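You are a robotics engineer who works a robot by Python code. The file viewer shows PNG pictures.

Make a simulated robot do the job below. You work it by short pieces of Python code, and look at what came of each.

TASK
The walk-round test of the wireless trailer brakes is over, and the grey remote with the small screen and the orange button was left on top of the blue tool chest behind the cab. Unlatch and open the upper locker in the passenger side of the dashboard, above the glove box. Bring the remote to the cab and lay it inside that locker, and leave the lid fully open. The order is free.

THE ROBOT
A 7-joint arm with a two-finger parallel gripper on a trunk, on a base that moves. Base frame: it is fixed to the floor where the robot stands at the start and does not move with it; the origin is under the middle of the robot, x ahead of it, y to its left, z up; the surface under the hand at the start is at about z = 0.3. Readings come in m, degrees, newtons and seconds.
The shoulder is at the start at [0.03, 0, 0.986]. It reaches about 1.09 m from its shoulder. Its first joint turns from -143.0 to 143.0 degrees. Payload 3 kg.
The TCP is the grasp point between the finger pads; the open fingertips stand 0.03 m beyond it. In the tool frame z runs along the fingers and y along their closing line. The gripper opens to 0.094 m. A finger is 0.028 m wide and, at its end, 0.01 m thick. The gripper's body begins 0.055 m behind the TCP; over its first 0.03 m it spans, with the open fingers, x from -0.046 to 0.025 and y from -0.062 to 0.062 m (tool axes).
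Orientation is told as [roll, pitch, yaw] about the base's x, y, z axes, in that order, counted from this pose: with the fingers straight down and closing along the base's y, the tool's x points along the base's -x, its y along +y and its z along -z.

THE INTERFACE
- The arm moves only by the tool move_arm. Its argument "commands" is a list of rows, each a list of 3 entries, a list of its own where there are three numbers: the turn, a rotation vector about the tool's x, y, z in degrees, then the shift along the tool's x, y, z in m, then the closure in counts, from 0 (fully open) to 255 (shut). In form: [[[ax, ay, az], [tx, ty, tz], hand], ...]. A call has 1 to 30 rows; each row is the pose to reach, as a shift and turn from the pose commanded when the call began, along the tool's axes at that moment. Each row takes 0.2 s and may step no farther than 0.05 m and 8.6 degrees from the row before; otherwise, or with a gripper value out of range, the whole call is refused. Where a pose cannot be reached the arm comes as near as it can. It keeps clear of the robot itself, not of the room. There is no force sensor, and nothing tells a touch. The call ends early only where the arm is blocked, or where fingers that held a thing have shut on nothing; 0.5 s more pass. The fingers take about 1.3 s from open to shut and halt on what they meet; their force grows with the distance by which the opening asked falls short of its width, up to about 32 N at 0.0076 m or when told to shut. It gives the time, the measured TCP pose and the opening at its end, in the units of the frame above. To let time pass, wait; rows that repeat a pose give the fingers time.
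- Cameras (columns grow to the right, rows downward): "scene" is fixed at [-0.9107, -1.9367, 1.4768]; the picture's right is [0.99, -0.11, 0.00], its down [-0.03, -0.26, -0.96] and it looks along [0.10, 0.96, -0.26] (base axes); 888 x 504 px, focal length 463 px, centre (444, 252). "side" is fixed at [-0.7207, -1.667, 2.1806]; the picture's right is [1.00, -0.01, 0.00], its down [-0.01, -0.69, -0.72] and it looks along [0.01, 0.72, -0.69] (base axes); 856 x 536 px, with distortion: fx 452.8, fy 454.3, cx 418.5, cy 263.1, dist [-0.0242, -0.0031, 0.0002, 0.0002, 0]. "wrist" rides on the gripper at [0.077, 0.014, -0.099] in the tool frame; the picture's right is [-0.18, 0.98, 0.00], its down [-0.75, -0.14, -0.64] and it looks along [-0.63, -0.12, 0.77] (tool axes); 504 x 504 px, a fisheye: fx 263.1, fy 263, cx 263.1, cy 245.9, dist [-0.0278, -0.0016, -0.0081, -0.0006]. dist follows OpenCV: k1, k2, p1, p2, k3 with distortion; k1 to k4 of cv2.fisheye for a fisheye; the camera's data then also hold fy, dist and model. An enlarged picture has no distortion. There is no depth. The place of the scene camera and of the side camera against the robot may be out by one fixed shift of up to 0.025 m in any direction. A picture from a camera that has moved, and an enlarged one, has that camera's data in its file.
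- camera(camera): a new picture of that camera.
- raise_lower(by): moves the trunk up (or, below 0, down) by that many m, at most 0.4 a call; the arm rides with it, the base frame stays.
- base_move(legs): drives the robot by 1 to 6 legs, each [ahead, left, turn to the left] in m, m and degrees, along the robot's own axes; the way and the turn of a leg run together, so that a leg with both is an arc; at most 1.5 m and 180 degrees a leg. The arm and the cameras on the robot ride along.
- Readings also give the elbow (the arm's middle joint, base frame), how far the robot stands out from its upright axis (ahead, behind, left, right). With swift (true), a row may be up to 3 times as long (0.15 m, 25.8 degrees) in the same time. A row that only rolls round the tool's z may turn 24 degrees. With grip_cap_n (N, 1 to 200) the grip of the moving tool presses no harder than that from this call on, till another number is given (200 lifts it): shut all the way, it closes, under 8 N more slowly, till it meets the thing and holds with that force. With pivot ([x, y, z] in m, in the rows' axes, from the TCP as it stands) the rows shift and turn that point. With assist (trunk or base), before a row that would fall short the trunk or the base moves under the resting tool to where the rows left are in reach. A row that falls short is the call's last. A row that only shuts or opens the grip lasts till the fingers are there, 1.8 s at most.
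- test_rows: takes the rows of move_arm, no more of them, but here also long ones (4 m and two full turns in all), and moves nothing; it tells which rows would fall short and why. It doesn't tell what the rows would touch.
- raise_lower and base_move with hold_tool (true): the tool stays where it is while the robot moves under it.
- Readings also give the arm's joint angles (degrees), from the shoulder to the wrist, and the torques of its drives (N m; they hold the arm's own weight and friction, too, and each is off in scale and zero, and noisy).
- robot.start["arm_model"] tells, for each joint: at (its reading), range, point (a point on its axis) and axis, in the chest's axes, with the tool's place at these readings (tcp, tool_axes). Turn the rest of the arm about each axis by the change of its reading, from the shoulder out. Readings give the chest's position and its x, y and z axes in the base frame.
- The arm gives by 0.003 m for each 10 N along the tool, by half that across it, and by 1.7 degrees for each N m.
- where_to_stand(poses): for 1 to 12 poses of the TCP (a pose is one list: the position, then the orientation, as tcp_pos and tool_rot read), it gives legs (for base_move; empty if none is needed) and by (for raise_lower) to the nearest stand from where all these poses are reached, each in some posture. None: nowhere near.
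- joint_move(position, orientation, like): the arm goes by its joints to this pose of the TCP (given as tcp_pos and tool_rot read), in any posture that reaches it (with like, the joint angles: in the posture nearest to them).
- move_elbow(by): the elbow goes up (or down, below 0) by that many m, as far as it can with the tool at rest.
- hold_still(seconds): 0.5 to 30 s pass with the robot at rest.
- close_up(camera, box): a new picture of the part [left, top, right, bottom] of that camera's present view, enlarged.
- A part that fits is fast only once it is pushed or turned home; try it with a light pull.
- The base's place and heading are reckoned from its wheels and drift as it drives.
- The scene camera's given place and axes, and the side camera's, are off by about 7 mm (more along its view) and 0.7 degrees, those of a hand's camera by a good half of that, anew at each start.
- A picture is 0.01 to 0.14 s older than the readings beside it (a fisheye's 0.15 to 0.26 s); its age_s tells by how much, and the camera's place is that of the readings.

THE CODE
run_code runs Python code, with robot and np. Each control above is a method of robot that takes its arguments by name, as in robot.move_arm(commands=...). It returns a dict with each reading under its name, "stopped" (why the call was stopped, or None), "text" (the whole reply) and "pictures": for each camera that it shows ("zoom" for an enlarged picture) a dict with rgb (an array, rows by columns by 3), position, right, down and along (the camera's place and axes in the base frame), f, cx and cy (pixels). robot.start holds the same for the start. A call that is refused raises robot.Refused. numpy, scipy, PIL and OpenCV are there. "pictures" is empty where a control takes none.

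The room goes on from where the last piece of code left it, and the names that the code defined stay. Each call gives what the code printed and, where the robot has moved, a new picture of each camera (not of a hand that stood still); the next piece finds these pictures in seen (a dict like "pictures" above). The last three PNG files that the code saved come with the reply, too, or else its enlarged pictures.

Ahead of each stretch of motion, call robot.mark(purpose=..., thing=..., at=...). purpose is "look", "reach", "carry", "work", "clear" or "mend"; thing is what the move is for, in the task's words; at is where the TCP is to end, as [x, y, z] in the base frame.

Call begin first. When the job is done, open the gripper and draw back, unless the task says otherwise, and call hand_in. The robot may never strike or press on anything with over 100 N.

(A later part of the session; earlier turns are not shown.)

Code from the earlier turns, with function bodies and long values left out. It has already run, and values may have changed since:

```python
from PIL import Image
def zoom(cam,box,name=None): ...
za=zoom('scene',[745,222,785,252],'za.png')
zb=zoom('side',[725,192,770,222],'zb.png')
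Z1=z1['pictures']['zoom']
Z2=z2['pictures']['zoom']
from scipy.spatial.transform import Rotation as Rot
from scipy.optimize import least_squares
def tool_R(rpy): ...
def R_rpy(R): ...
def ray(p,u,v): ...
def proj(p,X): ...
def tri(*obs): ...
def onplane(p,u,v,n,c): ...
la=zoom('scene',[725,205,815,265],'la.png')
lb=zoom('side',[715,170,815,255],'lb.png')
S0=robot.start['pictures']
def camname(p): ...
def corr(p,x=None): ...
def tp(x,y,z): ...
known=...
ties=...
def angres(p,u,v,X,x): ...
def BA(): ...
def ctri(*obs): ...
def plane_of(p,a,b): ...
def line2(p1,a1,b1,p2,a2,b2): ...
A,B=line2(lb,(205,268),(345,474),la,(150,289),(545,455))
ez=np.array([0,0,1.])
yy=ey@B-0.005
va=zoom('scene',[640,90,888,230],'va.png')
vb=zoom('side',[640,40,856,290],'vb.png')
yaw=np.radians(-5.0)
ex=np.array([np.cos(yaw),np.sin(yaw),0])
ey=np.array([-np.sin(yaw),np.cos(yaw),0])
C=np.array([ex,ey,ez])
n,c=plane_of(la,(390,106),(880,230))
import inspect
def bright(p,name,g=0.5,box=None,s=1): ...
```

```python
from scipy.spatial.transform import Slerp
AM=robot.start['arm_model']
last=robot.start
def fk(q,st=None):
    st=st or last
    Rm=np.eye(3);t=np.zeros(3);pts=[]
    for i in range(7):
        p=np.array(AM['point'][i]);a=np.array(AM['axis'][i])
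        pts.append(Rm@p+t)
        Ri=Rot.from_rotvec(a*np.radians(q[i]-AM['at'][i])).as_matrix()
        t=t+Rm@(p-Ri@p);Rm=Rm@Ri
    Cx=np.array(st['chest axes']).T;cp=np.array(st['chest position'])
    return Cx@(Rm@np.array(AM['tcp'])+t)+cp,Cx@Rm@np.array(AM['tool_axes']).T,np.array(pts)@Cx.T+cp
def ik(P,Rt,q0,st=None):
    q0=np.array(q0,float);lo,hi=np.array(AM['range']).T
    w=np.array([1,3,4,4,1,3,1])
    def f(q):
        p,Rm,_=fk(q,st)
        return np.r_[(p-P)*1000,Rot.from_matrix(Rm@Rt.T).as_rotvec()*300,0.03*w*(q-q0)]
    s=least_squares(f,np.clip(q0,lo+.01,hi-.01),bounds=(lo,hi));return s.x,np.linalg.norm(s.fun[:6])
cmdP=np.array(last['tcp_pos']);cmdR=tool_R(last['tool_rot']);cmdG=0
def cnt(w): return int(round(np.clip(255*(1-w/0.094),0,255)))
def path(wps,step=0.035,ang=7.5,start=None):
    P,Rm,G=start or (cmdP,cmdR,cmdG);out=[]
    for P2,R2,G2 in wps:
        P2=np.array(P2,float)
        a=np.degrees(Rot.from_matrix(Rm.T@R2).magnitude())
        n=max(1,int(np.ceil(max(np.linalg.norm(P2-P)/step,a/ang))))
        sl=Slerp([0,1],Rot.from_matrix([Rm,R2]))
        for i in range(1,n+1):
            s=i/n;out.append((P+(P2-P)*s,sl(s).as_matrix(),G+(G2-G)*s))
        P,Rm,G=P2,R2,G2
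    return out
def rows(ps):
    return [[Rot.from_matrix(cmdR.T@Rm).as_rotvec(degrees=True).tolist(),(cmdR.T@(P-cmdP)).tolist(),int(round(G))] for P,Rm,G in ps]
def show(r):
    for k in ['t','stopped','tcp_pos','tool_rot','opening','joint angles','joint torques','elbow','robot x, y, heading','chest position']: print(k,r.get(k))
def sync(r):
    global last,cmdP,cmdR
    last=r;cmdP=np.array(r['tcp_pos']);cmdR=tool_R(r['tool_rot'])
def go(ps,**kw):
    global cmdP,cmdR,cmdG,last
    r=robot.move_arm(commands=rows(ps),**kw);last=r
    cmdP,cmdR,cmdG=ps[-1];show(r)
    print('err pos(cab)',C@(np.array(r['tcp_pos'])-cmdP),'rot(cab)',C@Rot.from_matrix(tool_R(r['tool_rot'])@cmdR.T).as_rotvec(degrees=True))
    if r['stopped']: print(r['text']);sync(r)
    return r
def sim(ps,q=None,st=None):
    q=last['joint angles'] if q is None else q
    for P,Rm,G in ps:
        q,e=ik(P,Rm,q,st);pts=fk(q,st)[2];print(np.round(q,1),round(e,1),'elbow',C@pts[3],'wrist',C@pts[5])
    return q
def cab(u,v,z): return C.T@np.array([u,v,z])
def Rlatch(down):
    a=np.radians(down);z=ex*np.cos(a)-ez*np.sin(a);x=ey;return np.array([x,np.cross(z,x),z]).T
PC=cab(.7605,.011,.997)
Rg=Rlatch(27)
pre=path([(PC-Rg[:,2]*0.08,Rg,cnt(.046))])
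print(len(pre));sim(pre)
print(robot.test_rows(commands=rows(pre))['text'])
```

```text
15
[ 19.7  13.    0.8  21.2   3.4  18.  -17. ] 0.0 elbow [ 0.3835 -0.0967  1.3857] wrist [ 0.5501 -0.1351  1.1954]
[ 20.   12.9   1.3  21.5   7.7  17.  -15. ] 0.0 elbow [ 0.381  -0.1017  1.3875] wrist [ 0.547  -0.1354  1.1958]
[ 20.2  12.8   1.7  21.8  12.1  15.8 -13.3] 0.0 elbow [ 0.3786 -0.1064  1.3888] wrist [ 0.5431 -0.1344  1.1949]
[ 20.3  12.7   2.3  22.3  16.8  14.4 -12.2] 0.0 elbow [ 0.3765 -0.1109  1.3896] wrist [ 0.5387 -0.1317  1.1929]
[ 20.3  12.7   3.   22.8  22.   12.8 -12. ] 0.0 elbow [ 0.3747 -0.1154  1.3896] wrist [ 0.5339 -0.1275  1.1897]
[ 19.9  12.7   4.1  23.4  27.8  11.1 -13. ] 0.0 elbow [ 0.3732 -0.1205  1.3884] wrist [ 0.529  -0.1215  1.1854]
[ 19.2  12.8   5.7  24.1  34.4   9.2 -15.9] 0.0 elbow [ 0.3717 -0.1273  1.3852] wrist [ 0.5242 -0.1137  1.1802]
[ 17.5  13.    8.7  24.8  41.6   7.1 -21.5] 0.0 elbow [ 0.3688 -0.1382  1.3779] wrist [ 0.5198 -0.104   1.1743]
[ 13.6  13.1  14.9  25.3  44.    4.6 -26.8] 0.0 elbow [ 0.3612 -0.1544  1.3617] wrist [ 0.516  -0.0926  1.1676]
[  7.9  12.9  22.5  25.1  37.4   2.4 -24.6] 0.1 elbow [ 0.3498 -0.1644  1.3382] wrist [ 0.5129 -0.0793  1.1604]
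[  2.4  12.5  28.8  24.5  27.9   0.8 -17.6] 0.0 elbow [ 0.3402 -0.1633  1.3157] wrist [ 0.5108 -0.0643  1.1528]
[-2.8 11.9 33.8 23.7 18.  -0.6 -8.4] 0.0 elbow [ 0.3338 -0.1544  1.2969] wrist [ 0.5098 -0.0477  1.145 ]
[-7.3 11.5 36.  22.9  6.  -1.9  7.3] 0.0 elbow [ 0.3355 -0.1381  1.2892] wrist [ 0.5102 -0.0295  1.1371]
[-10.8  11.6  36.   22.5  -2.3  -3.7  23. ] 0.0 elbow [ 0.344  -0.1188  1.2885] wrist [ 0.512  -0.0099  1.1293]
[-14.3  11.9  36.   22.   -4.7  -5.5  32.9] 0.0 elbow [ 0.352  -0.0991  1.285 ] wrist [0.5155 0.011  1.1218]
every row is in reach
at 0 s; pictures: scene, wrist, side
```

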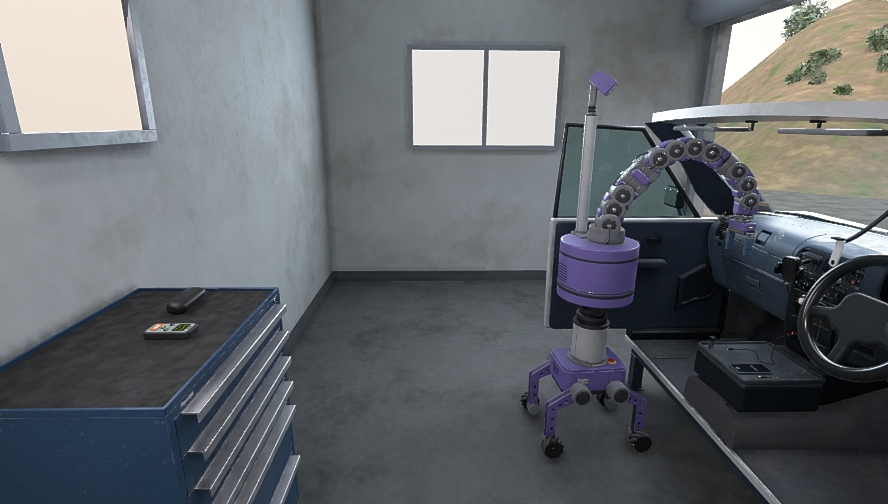

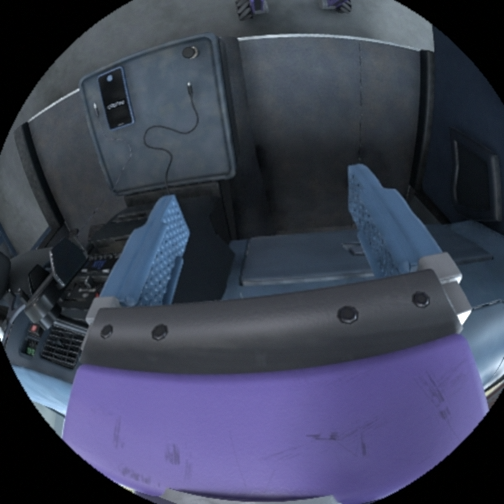

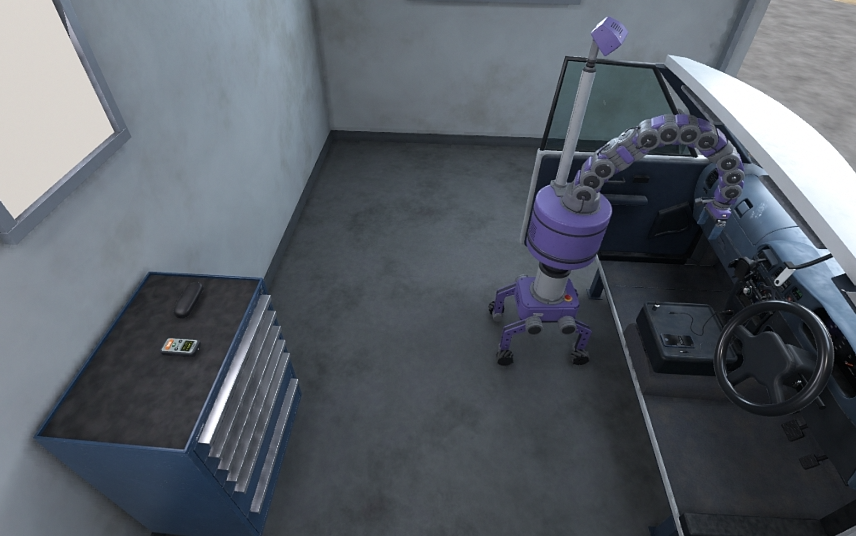

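```python
def jpath(P2,R2,G2,qguess,step=0.04,ang=7.5,verbose=True):
    q0=np.array(last['joint angles']);q0,_=ik(cmdP,cmdR,q0);q1,e=ik(P2,R2,qguess)
    if verbose: print('q1',q1,e)
    for n in range(2,31):
        ps=[];ok=True;Pp,Rp=cmdP,cmdR
        for i in range(1,n+1):
            s=i/n;P,Rm,_=fk(q0+(q1-q0)*s)
            Rm=Rot.from_matrix(Rm).as_matrix()
            if i==n: P,Rm=np.array(P2),R2
            if np.linalg.norm(P-Pp)>step or np.degrees(Rot.from_matrix(Rp.T@Rm).magnitude())>ang: ok=False;break
            ps.append((P,Rm,cmdG+(G2-cmdG)*s));Pp,Rp=P,Rm
        if ok: return ps
pre=jpath(PC-Rg[:,2]*0.08,Rg,cnt(.046),[4,12,0,26,0,-8,90])
sim(pre)
for P,Rm,G in pre: print(C@P,C@(P+Rm@[.1,.014,-.1]))
print(robot.test_rows(commands=rows(pre))['text'])
```

```text
q1 [ 4.1901 14.705  -0.0611 24.4802  1.7959 -8.3451 88.865 ] 0.00260361251608392
[ 18.5  13.2   0.1  21.3  -0.2  17.2 -13.1] 0.0 elbow [ 0.3887 -0.0853  1.3821] wrist [ 0.5518 -0.1245  1.1889]
[17.8 13.3 -0.1 21.5  0.4 15.6 -6.9] 0.0 elbow [ 0.391  -0.0794  1.3805] wrist [ 0.551  -0.1155  1.1842]
[17.2 13.4 -0.4 21.7  1.2 14.  -0.8] 0.0 elbow [ 0.3932 -0.0734  1.3789] wrist [ 0.5501 -0.1066  1.1795]
[16.5 13.5 -0.7 21.9  2.  12.4  5.2] 0.0 elbow [ 0.3953 -0.0673  1.3773] wrist [ 0.5489 -0.0976  1.1749]
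[15.9 13.6 -1.  22.1  3.  10.8 11.1] 0.0 elbow [ 0.3973 -0.0613  1.3757] wrist [ 0.5475 -0.0888  1.1704]
[15.3 13.7 -1.3 22.3  4.3  9.2 16.7] 0.0 elbow [ 0.3991 -0.0553  1.374 ] wrist [ 0.5459 -0.08    1.166 ]
[14.8 13.8 -1.7 22.5  6.   7.6 21.9] 0.0 elbow [ 0.4008 -0.0496  1.3724] wrist [ 0.5441 -0.0713  1.1616]
[14.3 13.8 -1.9 22.7  8.2  6.1 26.4] 0.0 elbow [ 0.4023 -0.0444  1.3707] wrist [ 0.5421 -0.0626  1.1573]
[13.7 13.9 -1.9 22.9 11.   4.4 29.8] 0.0 elbow [ 0.4036 -0.0408  1.3691] wrist [ 0.5399 -0.0541  1.153 ]
[12.7 14.  -1.2 23.2 14.   2.8 31.9] 0.0 elbow [ 0.4047 -0.0399  1.3674] wrist [ 0.5375 -0.0456  1.1489]
[10.9 14.2  0.7 23.4 14.9  1.1 34.5] 0.0 elbow [ 0.4056 -0.0419  1.3654] wrist [ 0.5349 -0.0372  1.1448]
[ 8.5 14.3  2.9 23.6 12.5 -0.5 39.9] 0.0 elbow [ 0.4062 -0.0429  1.363 ] wrist [ 0.5322 -0.0289  1.1408]
[ 6.3 14.3  4.7 23.7  9.  -2.1 47.3] 0.0 elbow [ 0.4068 -0.0413  1.3605] wrist [ 0.5292 -0.0207  1.1368]
[ 4.4 14.4  6.  23.9  5.8 -3.6 55. ] 0.0 elbow [ 0.4074 -0.038   1.3582] wrist [ 0.526  -0.0126  1.1329]
[ 2.7 14.5  6.9 24.   3.2 -5.2 62.6] 0.0 elbow [ 0.4082 -0.0339  1.356 ] wrist [ 0.5227 -0.0046  1.1291]
[ 1.3 14.5  7.6 24.2  1.1 -6.7 70. ] 0.0 elbow [ 0.4089 -0.0294  1.354 ] wrist [0.5191 0.0032 1.1254]
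[-0.1 14.6  8.2 24.4 -0.7 -8.2 77.2] 0.0 elbow [ 0.4096 -0.0247  1.352 ] wrist [0.5154 0.011  1.1218]
[ 0.5637 -0.1272  0.9943] [ 0.4579 -0.111   1.0877]
[ 0.5753 -0.1205  0.9908] [ 0.4657 -0.0936  1.0771]
[ 0.5867 -0.1134  0.9881] [ 0.4746 -0.0764  1.0672]
[ 0.5978 -0.1061  0.9864] [ 0.4844 -0.0594  1.0583]
[ 0.6085 -0.0984  0.9854] [ 0.4952 -0.0427  1.0506]
[ 0.6188 -0.0905  0.9854] [ 0.5065 -0.0263  1.0443]
[ 0.6286 -0.0822  0.9861] [ 0.5183 -0.0104  1.0397]
[ 0.6378 -0.0737  0.9877] [0.5303 0.0051 1.0369]
[ 0.6465 -0.065   0.9901] [0.5423 0.0201 1.0359]
[ 0.6545 -0.056   0.9932] [0.554  0.0344 1.0368]
[ 0.6618 -0.0469  0.997 ] [0.5651 0.0481 1.0397]
[ 0.6684 -0.0375  1.0016] [0.5754 0.061  1.0444]
[ 0.6743 -0.028   1.0067] [0.5845 0.073  1.0509]
[ 0.6793 -0.0184  1.0126] [0.5924 0.0841 1.059 ]
[ 0.6835 -0.0086  1.019 ] [0.5988 0.0941 1.0686]
[0.6868 0.0012 1.0259] [0.6035 0.1031 1.0794]
[0.6892 0.011  1.0333] [0.6065 0.111  1.0912]
every row is in reach
at 0 s; pictures: scene, wrist, side
```

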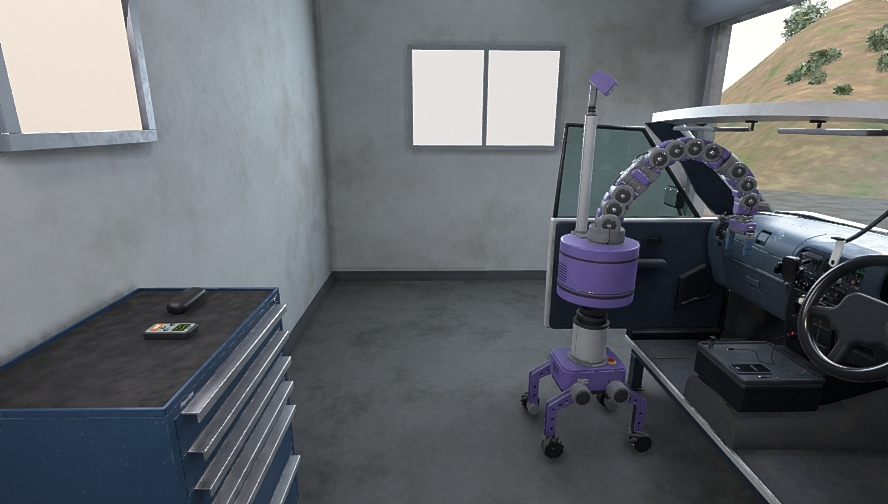

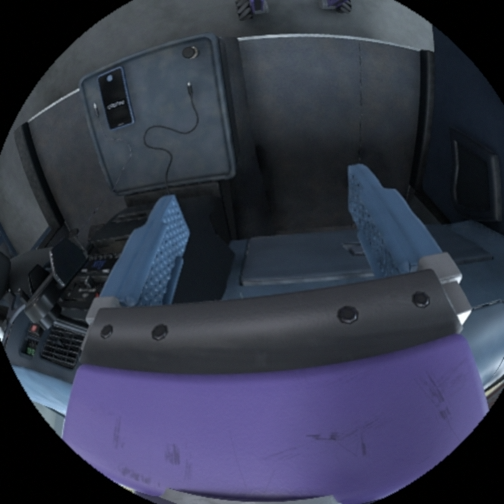

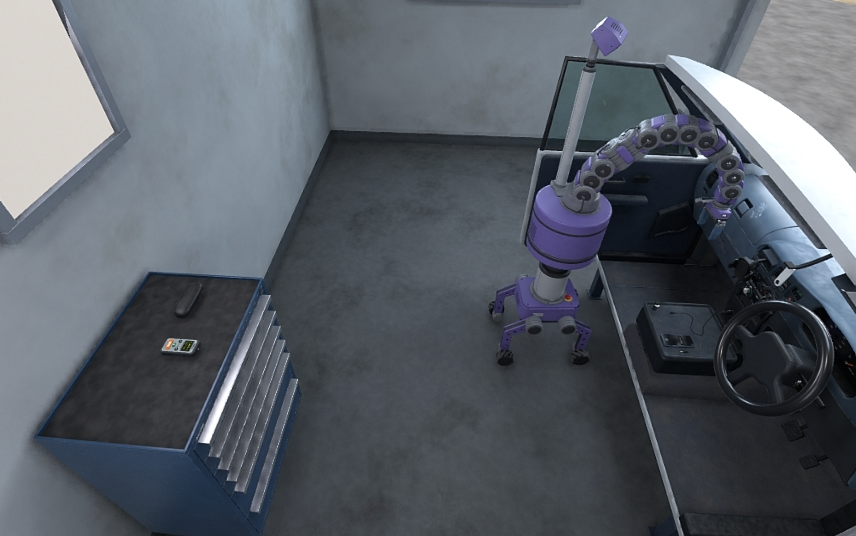

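```python
robot.mark(purpose='reach',thing='latch of the upper locker',at=pre[-1][0].tolist())
r=go(pre)
```

```text
t 4.0
stopped None
tcp_pos [0.6878, -0.0486, 1.035]
tool_rot [63.0, 0.0, -95.0]
opening 0.0462
joint angles [-9.2, 10.7, 30.6, 29.6, 3.4, -13.9, 32.8]
joint torques [0.56, -13.72, -4.46, -1.16, -0.63, -0.29, 0.09]
elbow [0.3337, -0.1293, 1.2884]
robot x, y, heading [-0.0029, -0.0005, -0.1]
chest position [0.0028, -0.0005, 1.069]
err pos(cab) [0.0002 0.0005 0.0017] rot(cab) [ 0.  0. -0.]
at 4 s; pictures: scene, wrist, side
```

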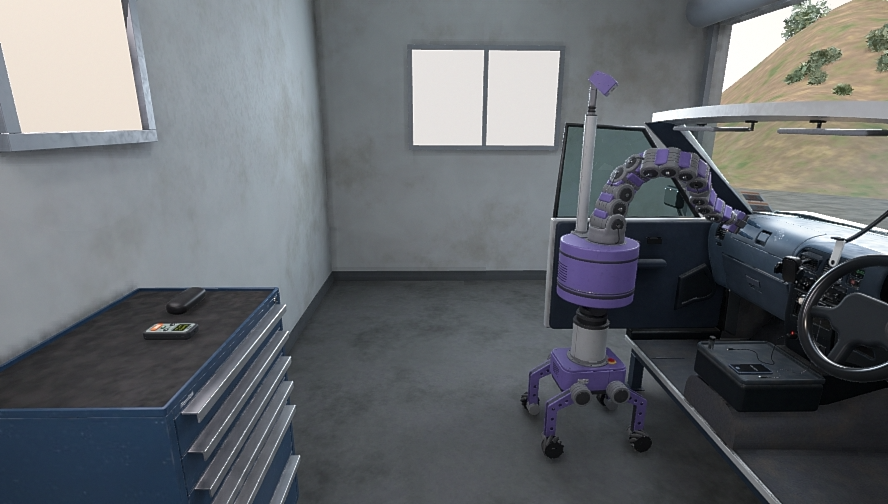

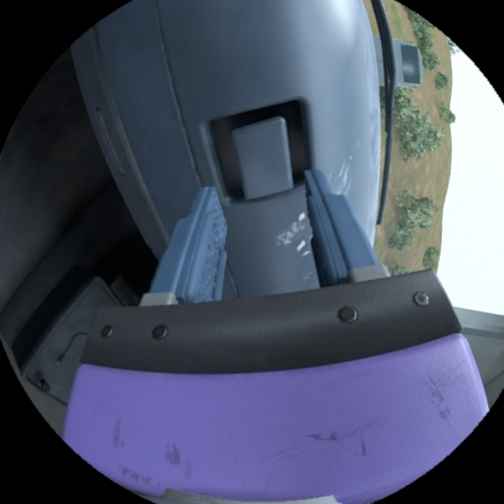

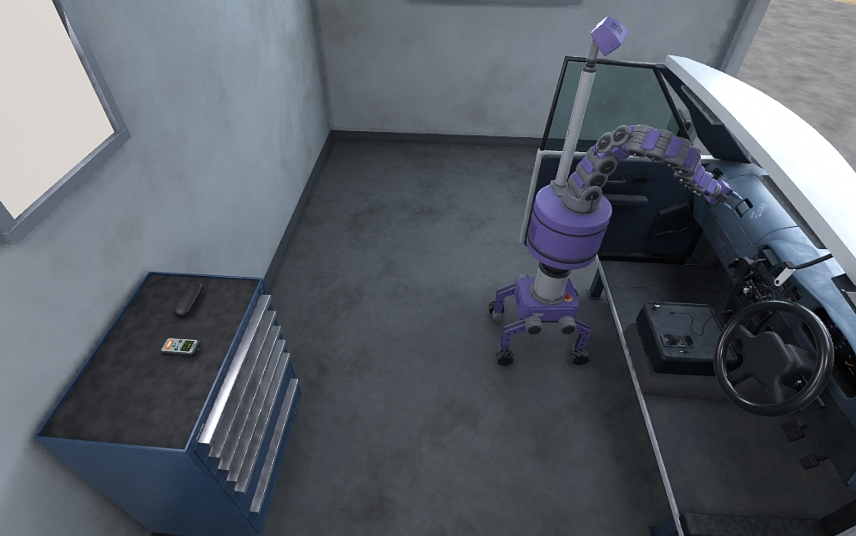

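```python
w1=zoom('wrist',[190,85,340,265],'w1.png')
s1=zoom('scene',[735,212,785,250],'s1.png')
d1=zoom('side',[718,180,768,222],'d1.png')
T1=np.array(last['tcp_pos']);R1=tool_R(last['tool_rot'])
tips=[T1+R1@np.array([x,y,.03]) for x in(-.014,.014) for y in (-.0331,-.0231,.0231,.0331)]
for p in (w1,s1,d1): print(proj(corr(p),tips))
print(proj(corr(w1),P if False else [[0.7652,-0.1097,1.0157],[0.7607,-0.1397,1.0132],[0.7686,-0.0274,1.0133],[0.7545,-0.0265,0.9808],[0.7447,-0.0864,0.9819],[0.7666,-0.0807,1.0119]]))
print(fk(last['joint angles'])[0])
```

```text
[[125.1068 423.8857]
 [163.0213 418.079 ]
 [345.6298 390.1118]
 [386.8479 383.7991]
 [ 87.2357 326.895 ]
 [129.7134 319.5418]
 [335.4151 283.9335]
 [382.1028 275.8515]]
[[342.1816 361.4514]
 [359.9802 336.0951]
 [442.7188 218.2232]
 [460.7386 192.5516]
 [288.741  341.9609]
 [306.2557 316.9054]
 [387.6683 200.4414]
 [405.3979 175.0784]]
[[265.1254 384.9518]
 [290.625  365.0783]
 [410.5761 271.5925]
 [437.0135 250.9881]
 [231.3853 337.911 ]
 [256.522  318.0887]
 [374.745  224.8608]
 [400.7966 204.317 ]]
[[327.5359 401.2244]
 [327.3681 467.1736]
 [283.5427 157.0524]
 [155.4695 181.5395]
 [201.1043 375.4998]
 [306.4971 329.2397]]
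[0.6039 0.0168 1.0736]
at 4 s; pictures: w1.png, s1.png, d1.png
```

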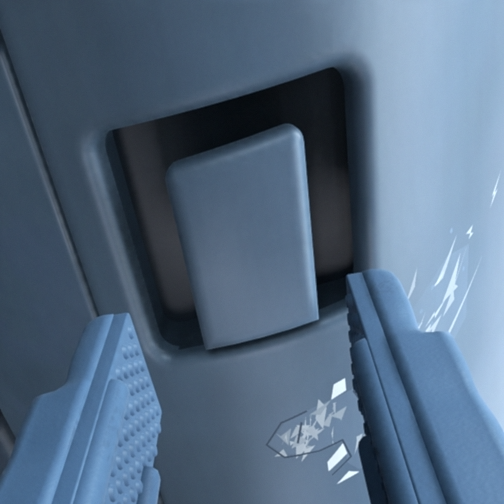

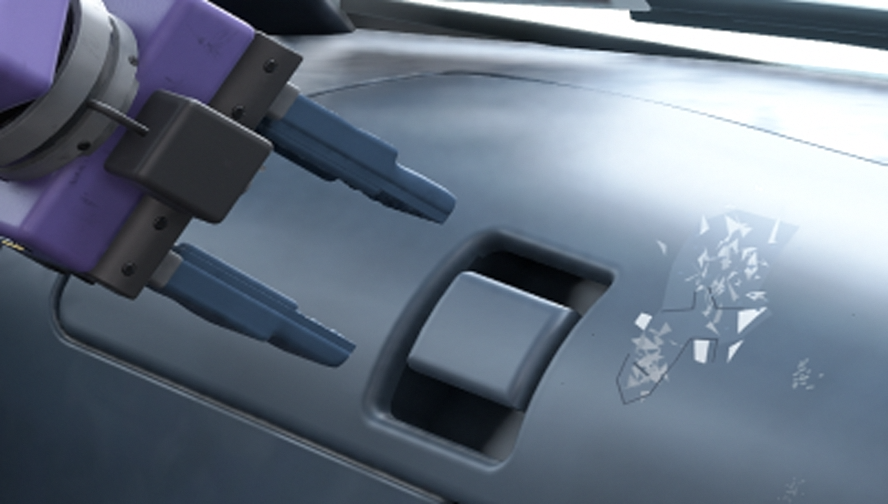

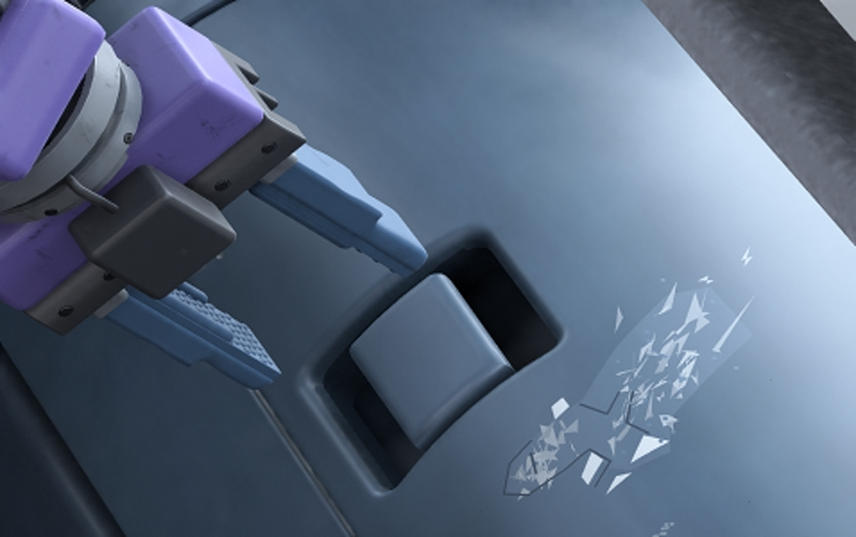

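```python
def t1(x,y,z): return T1+R1@np.array([x,y,z])
known+=[(t1(.014,-.0245,.03),(w1,128,314)),(t1(.014,.0245,.03),(w1,347,275)),
(t1(-.014,-.0245,.03),(s1,355,347)),(t1(-.014,.0245,.03),(s1,443,224)),
(t1(-.014,-.0245,.03),(d1,281,373)),(t1(-.014,.0245,.03),(d1,406,277))]
ties[12].append((w1,339,387));ties[13].append((w1,337,457));ties[14].append((w1,266,443))
CAL,PP=BA();print(PP[12:15])
def tl(X): return R1.T@(X-T1)
for n,o in dict(pTL=[(za,388,180),(zb,370,183),(w1,297,130)],pBL=[(za,320,290),(zb,268,270),(w1,168,172)],pBR=[(za,444,335),(zb,343,386),(w1,206,349)],pTR=[(za,520,226),(zb,452,290),(w1,319,320)],
  rTL=[(za,415,130),(zb,425,130),(w1,358,52)],rTR=[(za,572,180),(zb,522,258)],rBR=[(za,438,418),(zb,310,447),(w1,160,360)],rBL=[(za,272,355),(zb,207,310),(w1,88,133)]).items():
    X,e=ctri(*o);print(n,C@X,tl(X),e)
w2=zoom('wrist',[200,92,320,210])
bright(w2,'a.png',.5,None,2)
```

```text
cost 8.17996016649735 max 1.7292326576798913
[[-0.0161 -0.0145  0.0142]
 [ 0.0003 -0.0003 -0.003 ]
 [-0.0029  0.0021 -0.007 ]
 [-0.0016 -0.0003 -0.0018]
 [ 0.0101  0.0054 -0.0038]
 [-0.0004  0.0027  0.0052]
 [-0.0045  0.002   0.0027]]
[[ 0.7685 -0.1077  1.0176]
 [ 0.7633 -0.1385  1.015 ]
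 [ 0.7521 -0.1248  0.9929]]
pTL [0.7716 0.0434 1.0148] [0.0318 0.0193 0.0824] [0.0002, 0.0004, 0.0003]
pBL [0.7552 0.0399 0.9832] [ 0.0283 -0.0163  0.0821] [0.0004, 0.0004, 0.0001]
pBR [ 0.7535 -0.0155  0.9822] [-0.027  -0.0179  0.0811] [0.0011, 0.0009, 0.0005]
pTR [ 0.771  -0.012   1.0148] [-0.0235  0.019   0.0819] [0.0005, 0.0005, 0.0003]
rTL [0.787  0.0563 1.0267] [0.0448 0.037  0.0907] [0.0006, 0.001, 0.0007]
rTR [ 0.7834 -0.0127  1.028 ] [-0.0242  0.0364  0.0869] [0.0001, 0.0001]
rBR [ 0.7522 -0.0208  0.9614] [-0.0323 -0.0371  0.0893] [0.0011, 0.0007, 0.0007]
rBL [0.7534 0.0514 0.9604] [ 0.0399 -0.0375  0.0909] [0.0002, 0.0006, 0.0008]
at 4 s; pictures: a.png
```

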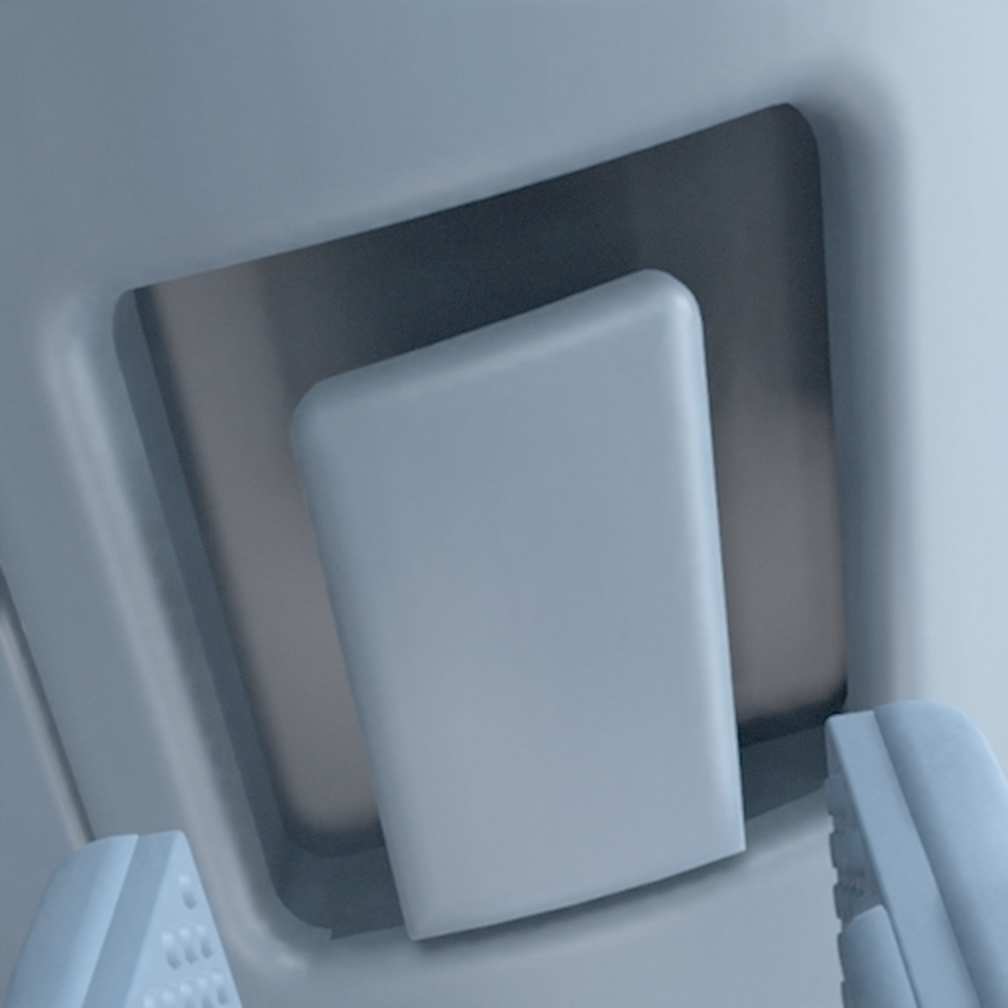

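```python
def onz(p,u,v,z): return tl(onplane(corr(p),u,v,R1[:,2],R1[:,2]@T1+z))
for n,uv in dict(recess_left_mid=(450,200),recess_left_b=(135,290),recess_left_t=(775,103),pad_left=(480,325),pad_right=(590,905),recess_right=(590,925),recess_right_fil=(590,945),pad_top=(725,580),pad_bot=(345,660),rec_top=(835,480),rec_bot_in=(235,600),rec_bot_wall=(185,600),rec_bot_out=(140,600)).items():
    print(n,[onz(w2,uv[0]/2,uv[1]/2,z)[:2] for z in (.082,.088,.095,.105)])
s2=zoom('scene',[752,226,776,248]);d2=zoom('side',[733,195,757,219])
bright(s2,'a.png',.5,(200,0,700,504),1.8);bright(d2,'b.png',.5,(160,0,700,537),1.8)
w3=zoom('wrist',[60,0,260,260]);bright(w3,'c.png',.6,None,2)
```

```text
recess_left_mid [array([0.0426, 0.001 ]), array([0.0415, 0.0006]), array([0.0403, 0.0002]), array([ 0.0386, -0.0005])]
recess_left_b [array([ 0.0408, -0.0277]), array([ 0.0398, -0.0291]), array([ 0.0385, -0.0307]), array([ 0.0367, -0.033 ])]
recess_left_t [array([0.0445, 0.0291]), array([0.0436, 0.0297]), array([0.0425, 0.0303]), array([0.0409, 0.0312])]
pad_left [array([0.0325, 0.0016]), array([0.0311, 0.0012]), array([0.0295, 0.0008]), array([0.0273, 0.0001])]
pad_right [array([-0.0268,  0.0018]), array([-0.0302,  0.0014]), array([-0.0341,  0.001 ]), array([-0.0397,  0.0004])]
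recess_right [array([-0.0293,  0.0014]), array([-0.0327,  0.001 ]), array([-0.0367,  0.0005]), array([-0.0425, -0.0001])]
recess_right_fil [array([-0.0318,  0.001 ]), array([-0.0353,  0.0006]), array([-0.0394,  0.0001]), array([-0.0453, -0.0006])]
pad_top [array([0.0059, 0.0205]), array([0.0036, 0.0207]), array([0.001, 0.021]), array([-0.0028,  0.0215])]
pad_bot [array([ 0.0049, -0.0178]), array([ 0.0027, -0.0189]), array([-0.    , -0.0201]), array([-0.0038, -0.0218])]
rec_top [array([0.0133, 0.0317]), array([0.0113, 0.0323]), array([0.0089, 0.0331]), array([0.0056, 0.0341])]
rec_bot_in [array([ 0.0128, -0.0269]), array([ 0.0108, -0.0283]), array([ 0.0084, -0.0298]), array([ 0.005, -0.032])]
rec_bot_wall [array([ 0.0137, -0.0317]), array([ 0.0117, -0.0332]), array([ 0.0094, -0.035 ]), array([ 0.006 , -0.0375])]
rec_bot_out [array([ 0.0145, -0.036 ]), array([ 0.0125, -0.0377]), array([ 0.0102, -0.0396]), array([ 0.007 , -0.0423])]
at 4 s; pictures: a.png, b.png, c.png
```

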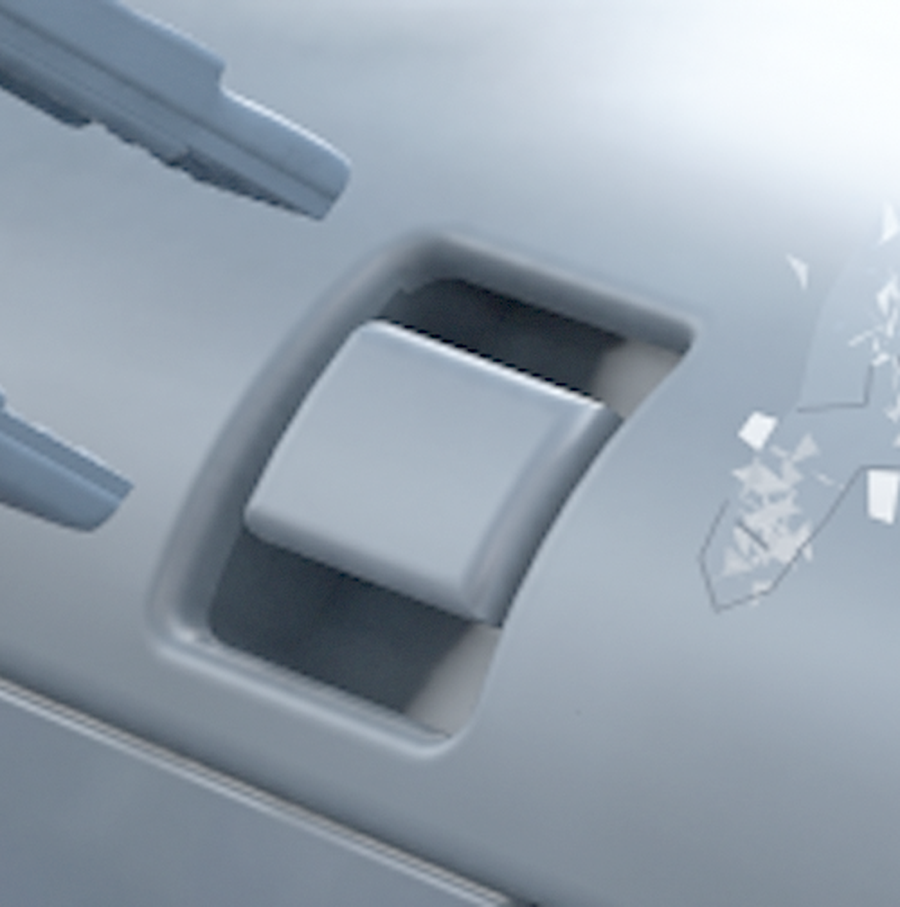

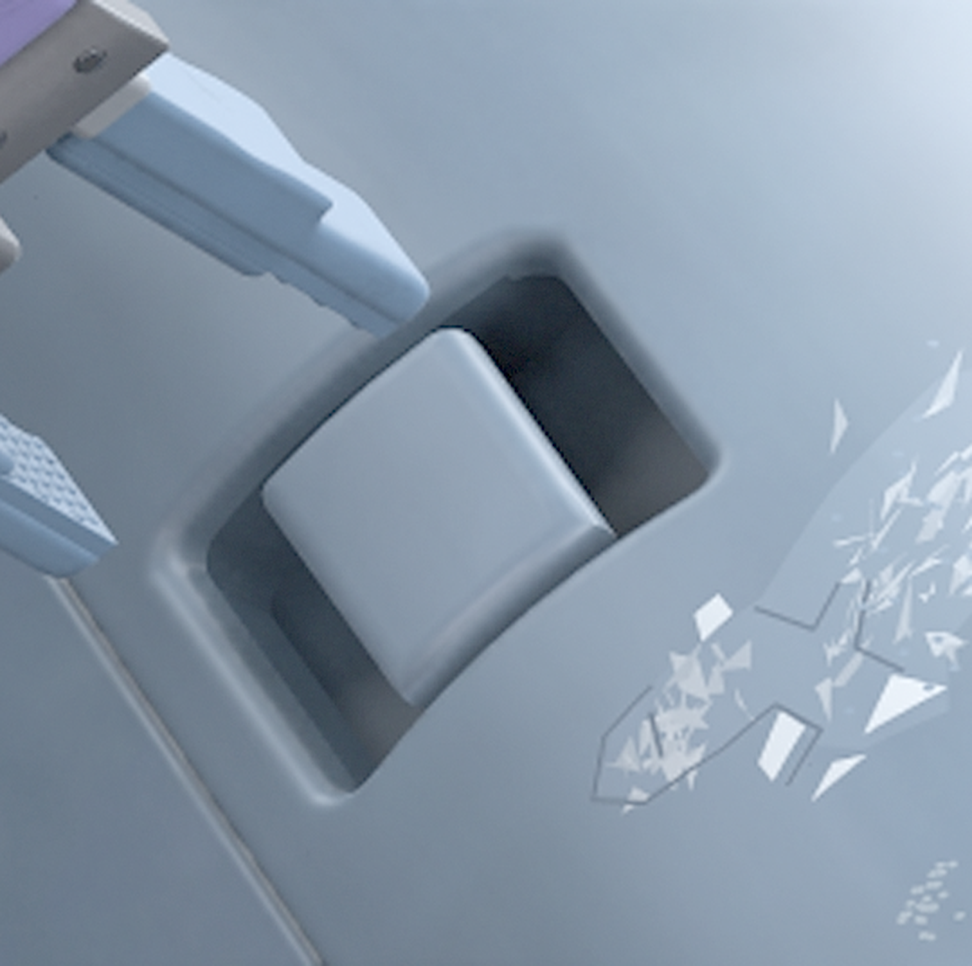

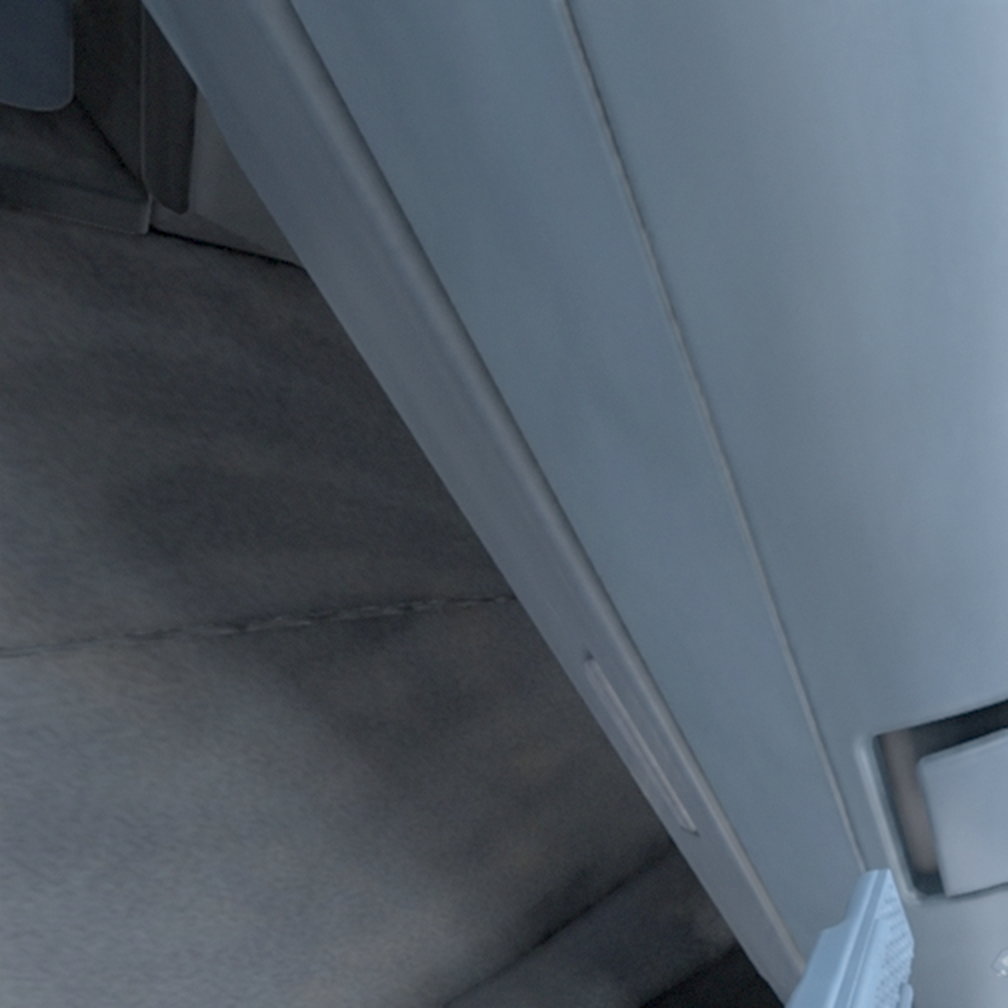

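```python
P1c=cmdP.copy()
grasp=P1c+Rg@np.array([.014,.001,.068])
robot.mark(purpose='reach',thing='latch of the upper locker',at=grasp.tolist())
r=go(path([(P1c+Rg@np.array([.014,.001,.047]),Rg,cmdG)],step=.02))
w4=zoom('wrist',[180,120,360,270],'a.png');s4=zoom('scene',[748,222,778,250],'b.png');d4=zoom('side',[729,191,759,221],'c.png')
print(tl(np.array(last['tcp_pos'])))
```

```text
t 5.8
stopped None
tcp_pos [0.7322, -0.039, 1.0146]
tool_rot [63.2, -0.3, -95.0]
opening 0.0462
joint angles [-16.5, 13.0, 29.4, 26.1, 2.3, -12.1, 40.8]
joint torques [1.28, -14.71, -4.25, -2.96, -0.6, -0.66, 0.03]
elbow [0.3739, -0.0977, 1.2748]
robot x, y, heading [-0.0029, -0.0005, -0.1]
chest position [0.0023, 0.0006, 1.0694]
err pos(cab) [ 0.0013 -0.      0.0017] rot(cab) [-0.3    -0.2     0.0005]
[0.0134 0.0015 0.0479]
at 6 s; pictures: scene, wrist, side, a.png, b.png, c.png
```

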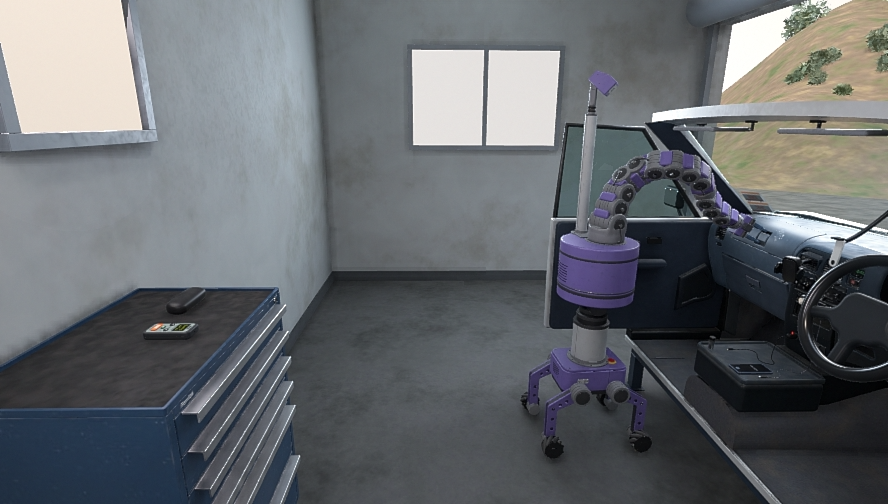

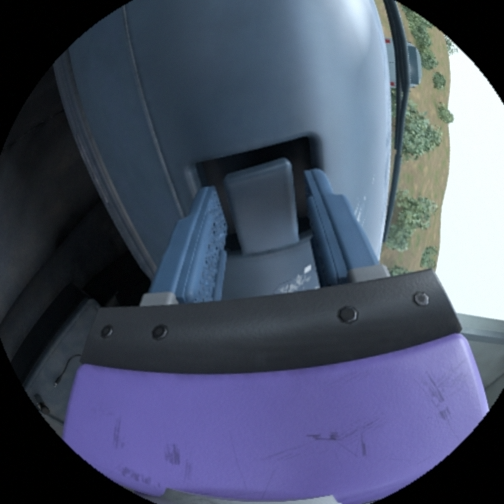

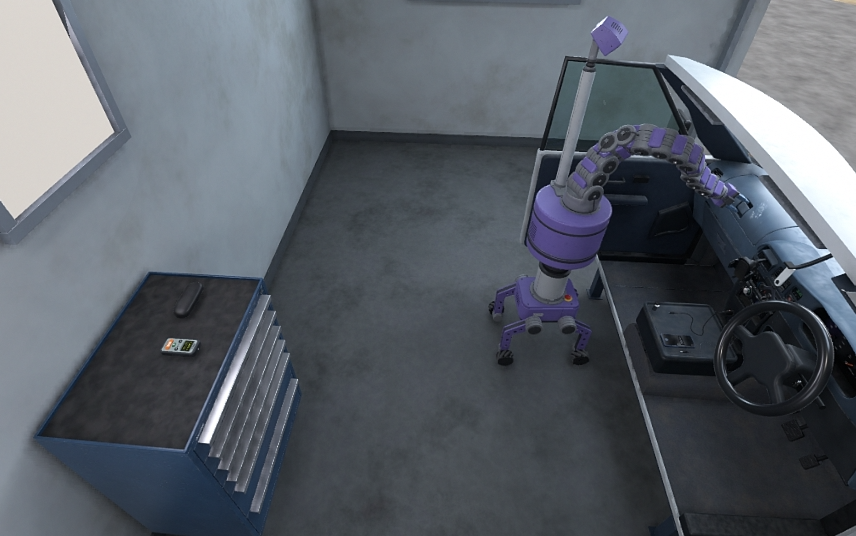

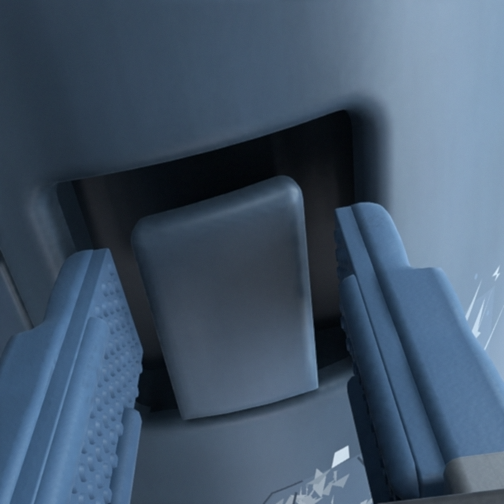

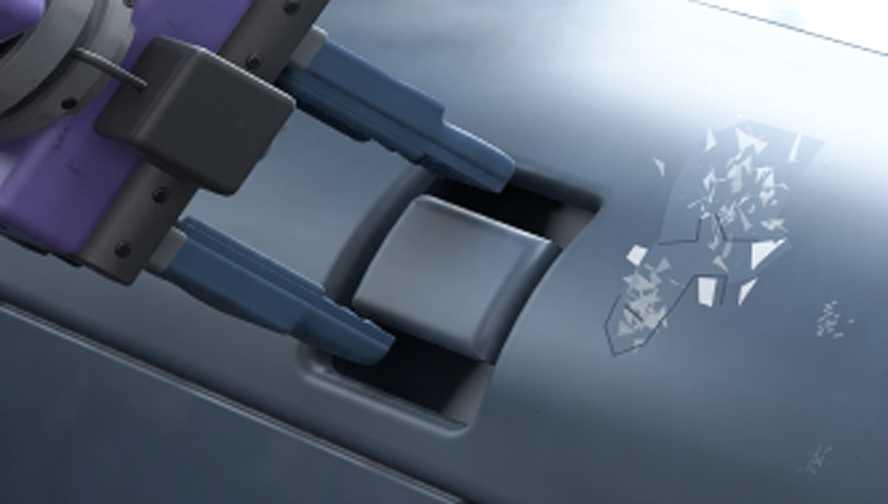

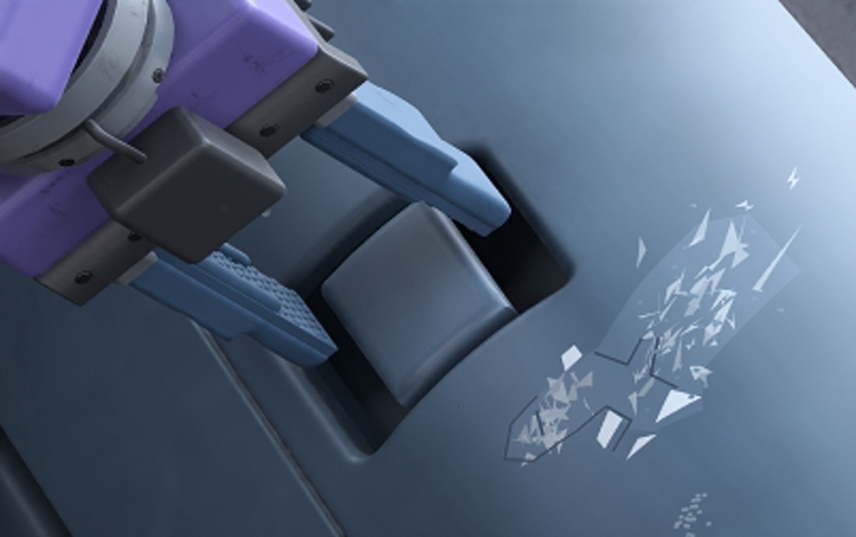

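```python
T4=np.array(last['tcp_pos']);R4=tool_R(last['tool_rot'])
def t4(X): return R4.T@(X-T4)
for n,o in dict(pBR=[(za,444,335),(zb,343,386),(w1,206,349),(w4,184,418)],pTR=[(za,520,226),(zb,452,290),(w1,319,320),(w4,318,387)],pBRw=[(w1,206,349),(w4,184,418)],pTRw=[(w1,319,320),(w4,318,387)],st=[(w1,339,387),(w4,341,455)],
  tipU=[(s4,501,193),(d4,485,236)],tipL=[(s4,396,339),(d4,338,350)]).items():
    X,e=ctri(*o);print(n,t4(X),e)
def onz4(u,v,z): return t4(onplane(corr(w4),u,v,R4[:,2],R4[:,2]@T4+z))
print('fingers',[onz4(*a,.03) for a in [(72,255),(109,249),(335,208),(378,204)]])
print('paddle',[onz4(*a,.037) for a in [(134,250),(303,215)]])
print('recess',[onz4(*a,.047) for a in [(70,240),(355,190)]])
```

```text
pBR [-0.0405 -0.0205  0.0327] [0.0017, 0.0009, 0.0008, 0.0025]
pTR [-0.0373  0.0165  0.0337] [0.0008, 0.0008, 0.0011, 0.0022]
pBRw [-0.0355 -0.02    0.0257] [0.0013, 0.0013]
pTRw [-0.0342  0.0158  0.029 ] [0.0016, 0.0016]
st [-0.0602  0.0196  0.0291] [0.0015, 0.0015]
tipU [-0.0145  0.0248  0.0294] [0.0005, 0.0005]
tipL [-0.0144 -0.0237  0.0293] [0.0002, 0.0002]
fingers [array([ 0.013 , -0.0355,  0.03  ]), array([ 0.0128, -0.027 ,  0.03  ]), array([0.013 , 0.0226, 0.03  ]), array([0.0122, 0.0315, 0.03  ])]
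paddle [array([ 0.0082, -0.0234,  0.037 ]), array([0.0094, 0.0161, 0.037 ])]
recess [array([ 0.0091, -0.0407,  0.047 ]), array([0.0086, 0.0291, 0.047 ])]
at 6 s; pictures: none, as the robot has not moved
```

```python
Pa=cmdP.copy()
ps=[(Pa+Rg@np.array([0,-.002,.005]),Rg,cmdG),(Pa+Rg@np.array([0,-.002,.012]),Rg,cmdG),(Pa+Rg@np.array([0,-.002,.018]),Rg,cmdG)]
r=go(ps)
print(t4(np.array(last['tcp_pos'])))
if not r['stopped'] and abs(t4(np.array(last['tcp_pos']))[2]-.018)<.002:
    r=go([(cmdP,cmdR,255)])
    print(t4(np.array(last['tcp_pos'])))
w5=zoom('wrist',[180,120,360,270],'a.png');s5=zoom('scene',[748,222,778,250],'b.png');d5=zoom('side',[729,191,759,221],'c.png')
```

```text
t 6.8
stopped None
tcp_pos [0.7383, -0.0409, 1.0086]
tool_rot [63.8, -0.1, -95.2]
opening 0.046
joint angles [-18.7, 13.6, 30.4, 25.1, 0.2, -11.6, 42.5]
joint torques [-0.46, -3.52, -5.09, -3.96, -0.55, 0.83, -0.02]
elbow [0.3828, -0.0942, 1.2707]
robot x, y, heading [-0.0031, -0.0005, -0.1]
chest position [-0.0013, -0.0, 1.0704]
err pos(cab) [-0.0076 -0.0014  0.0057] rot(cab) [-0.1014 -0.7998 -0.1993]
[-0.0013 -0.0025  0.0083]
at 7 s; pictures: scene, wrist, side, a.png, b.png, c.png
```

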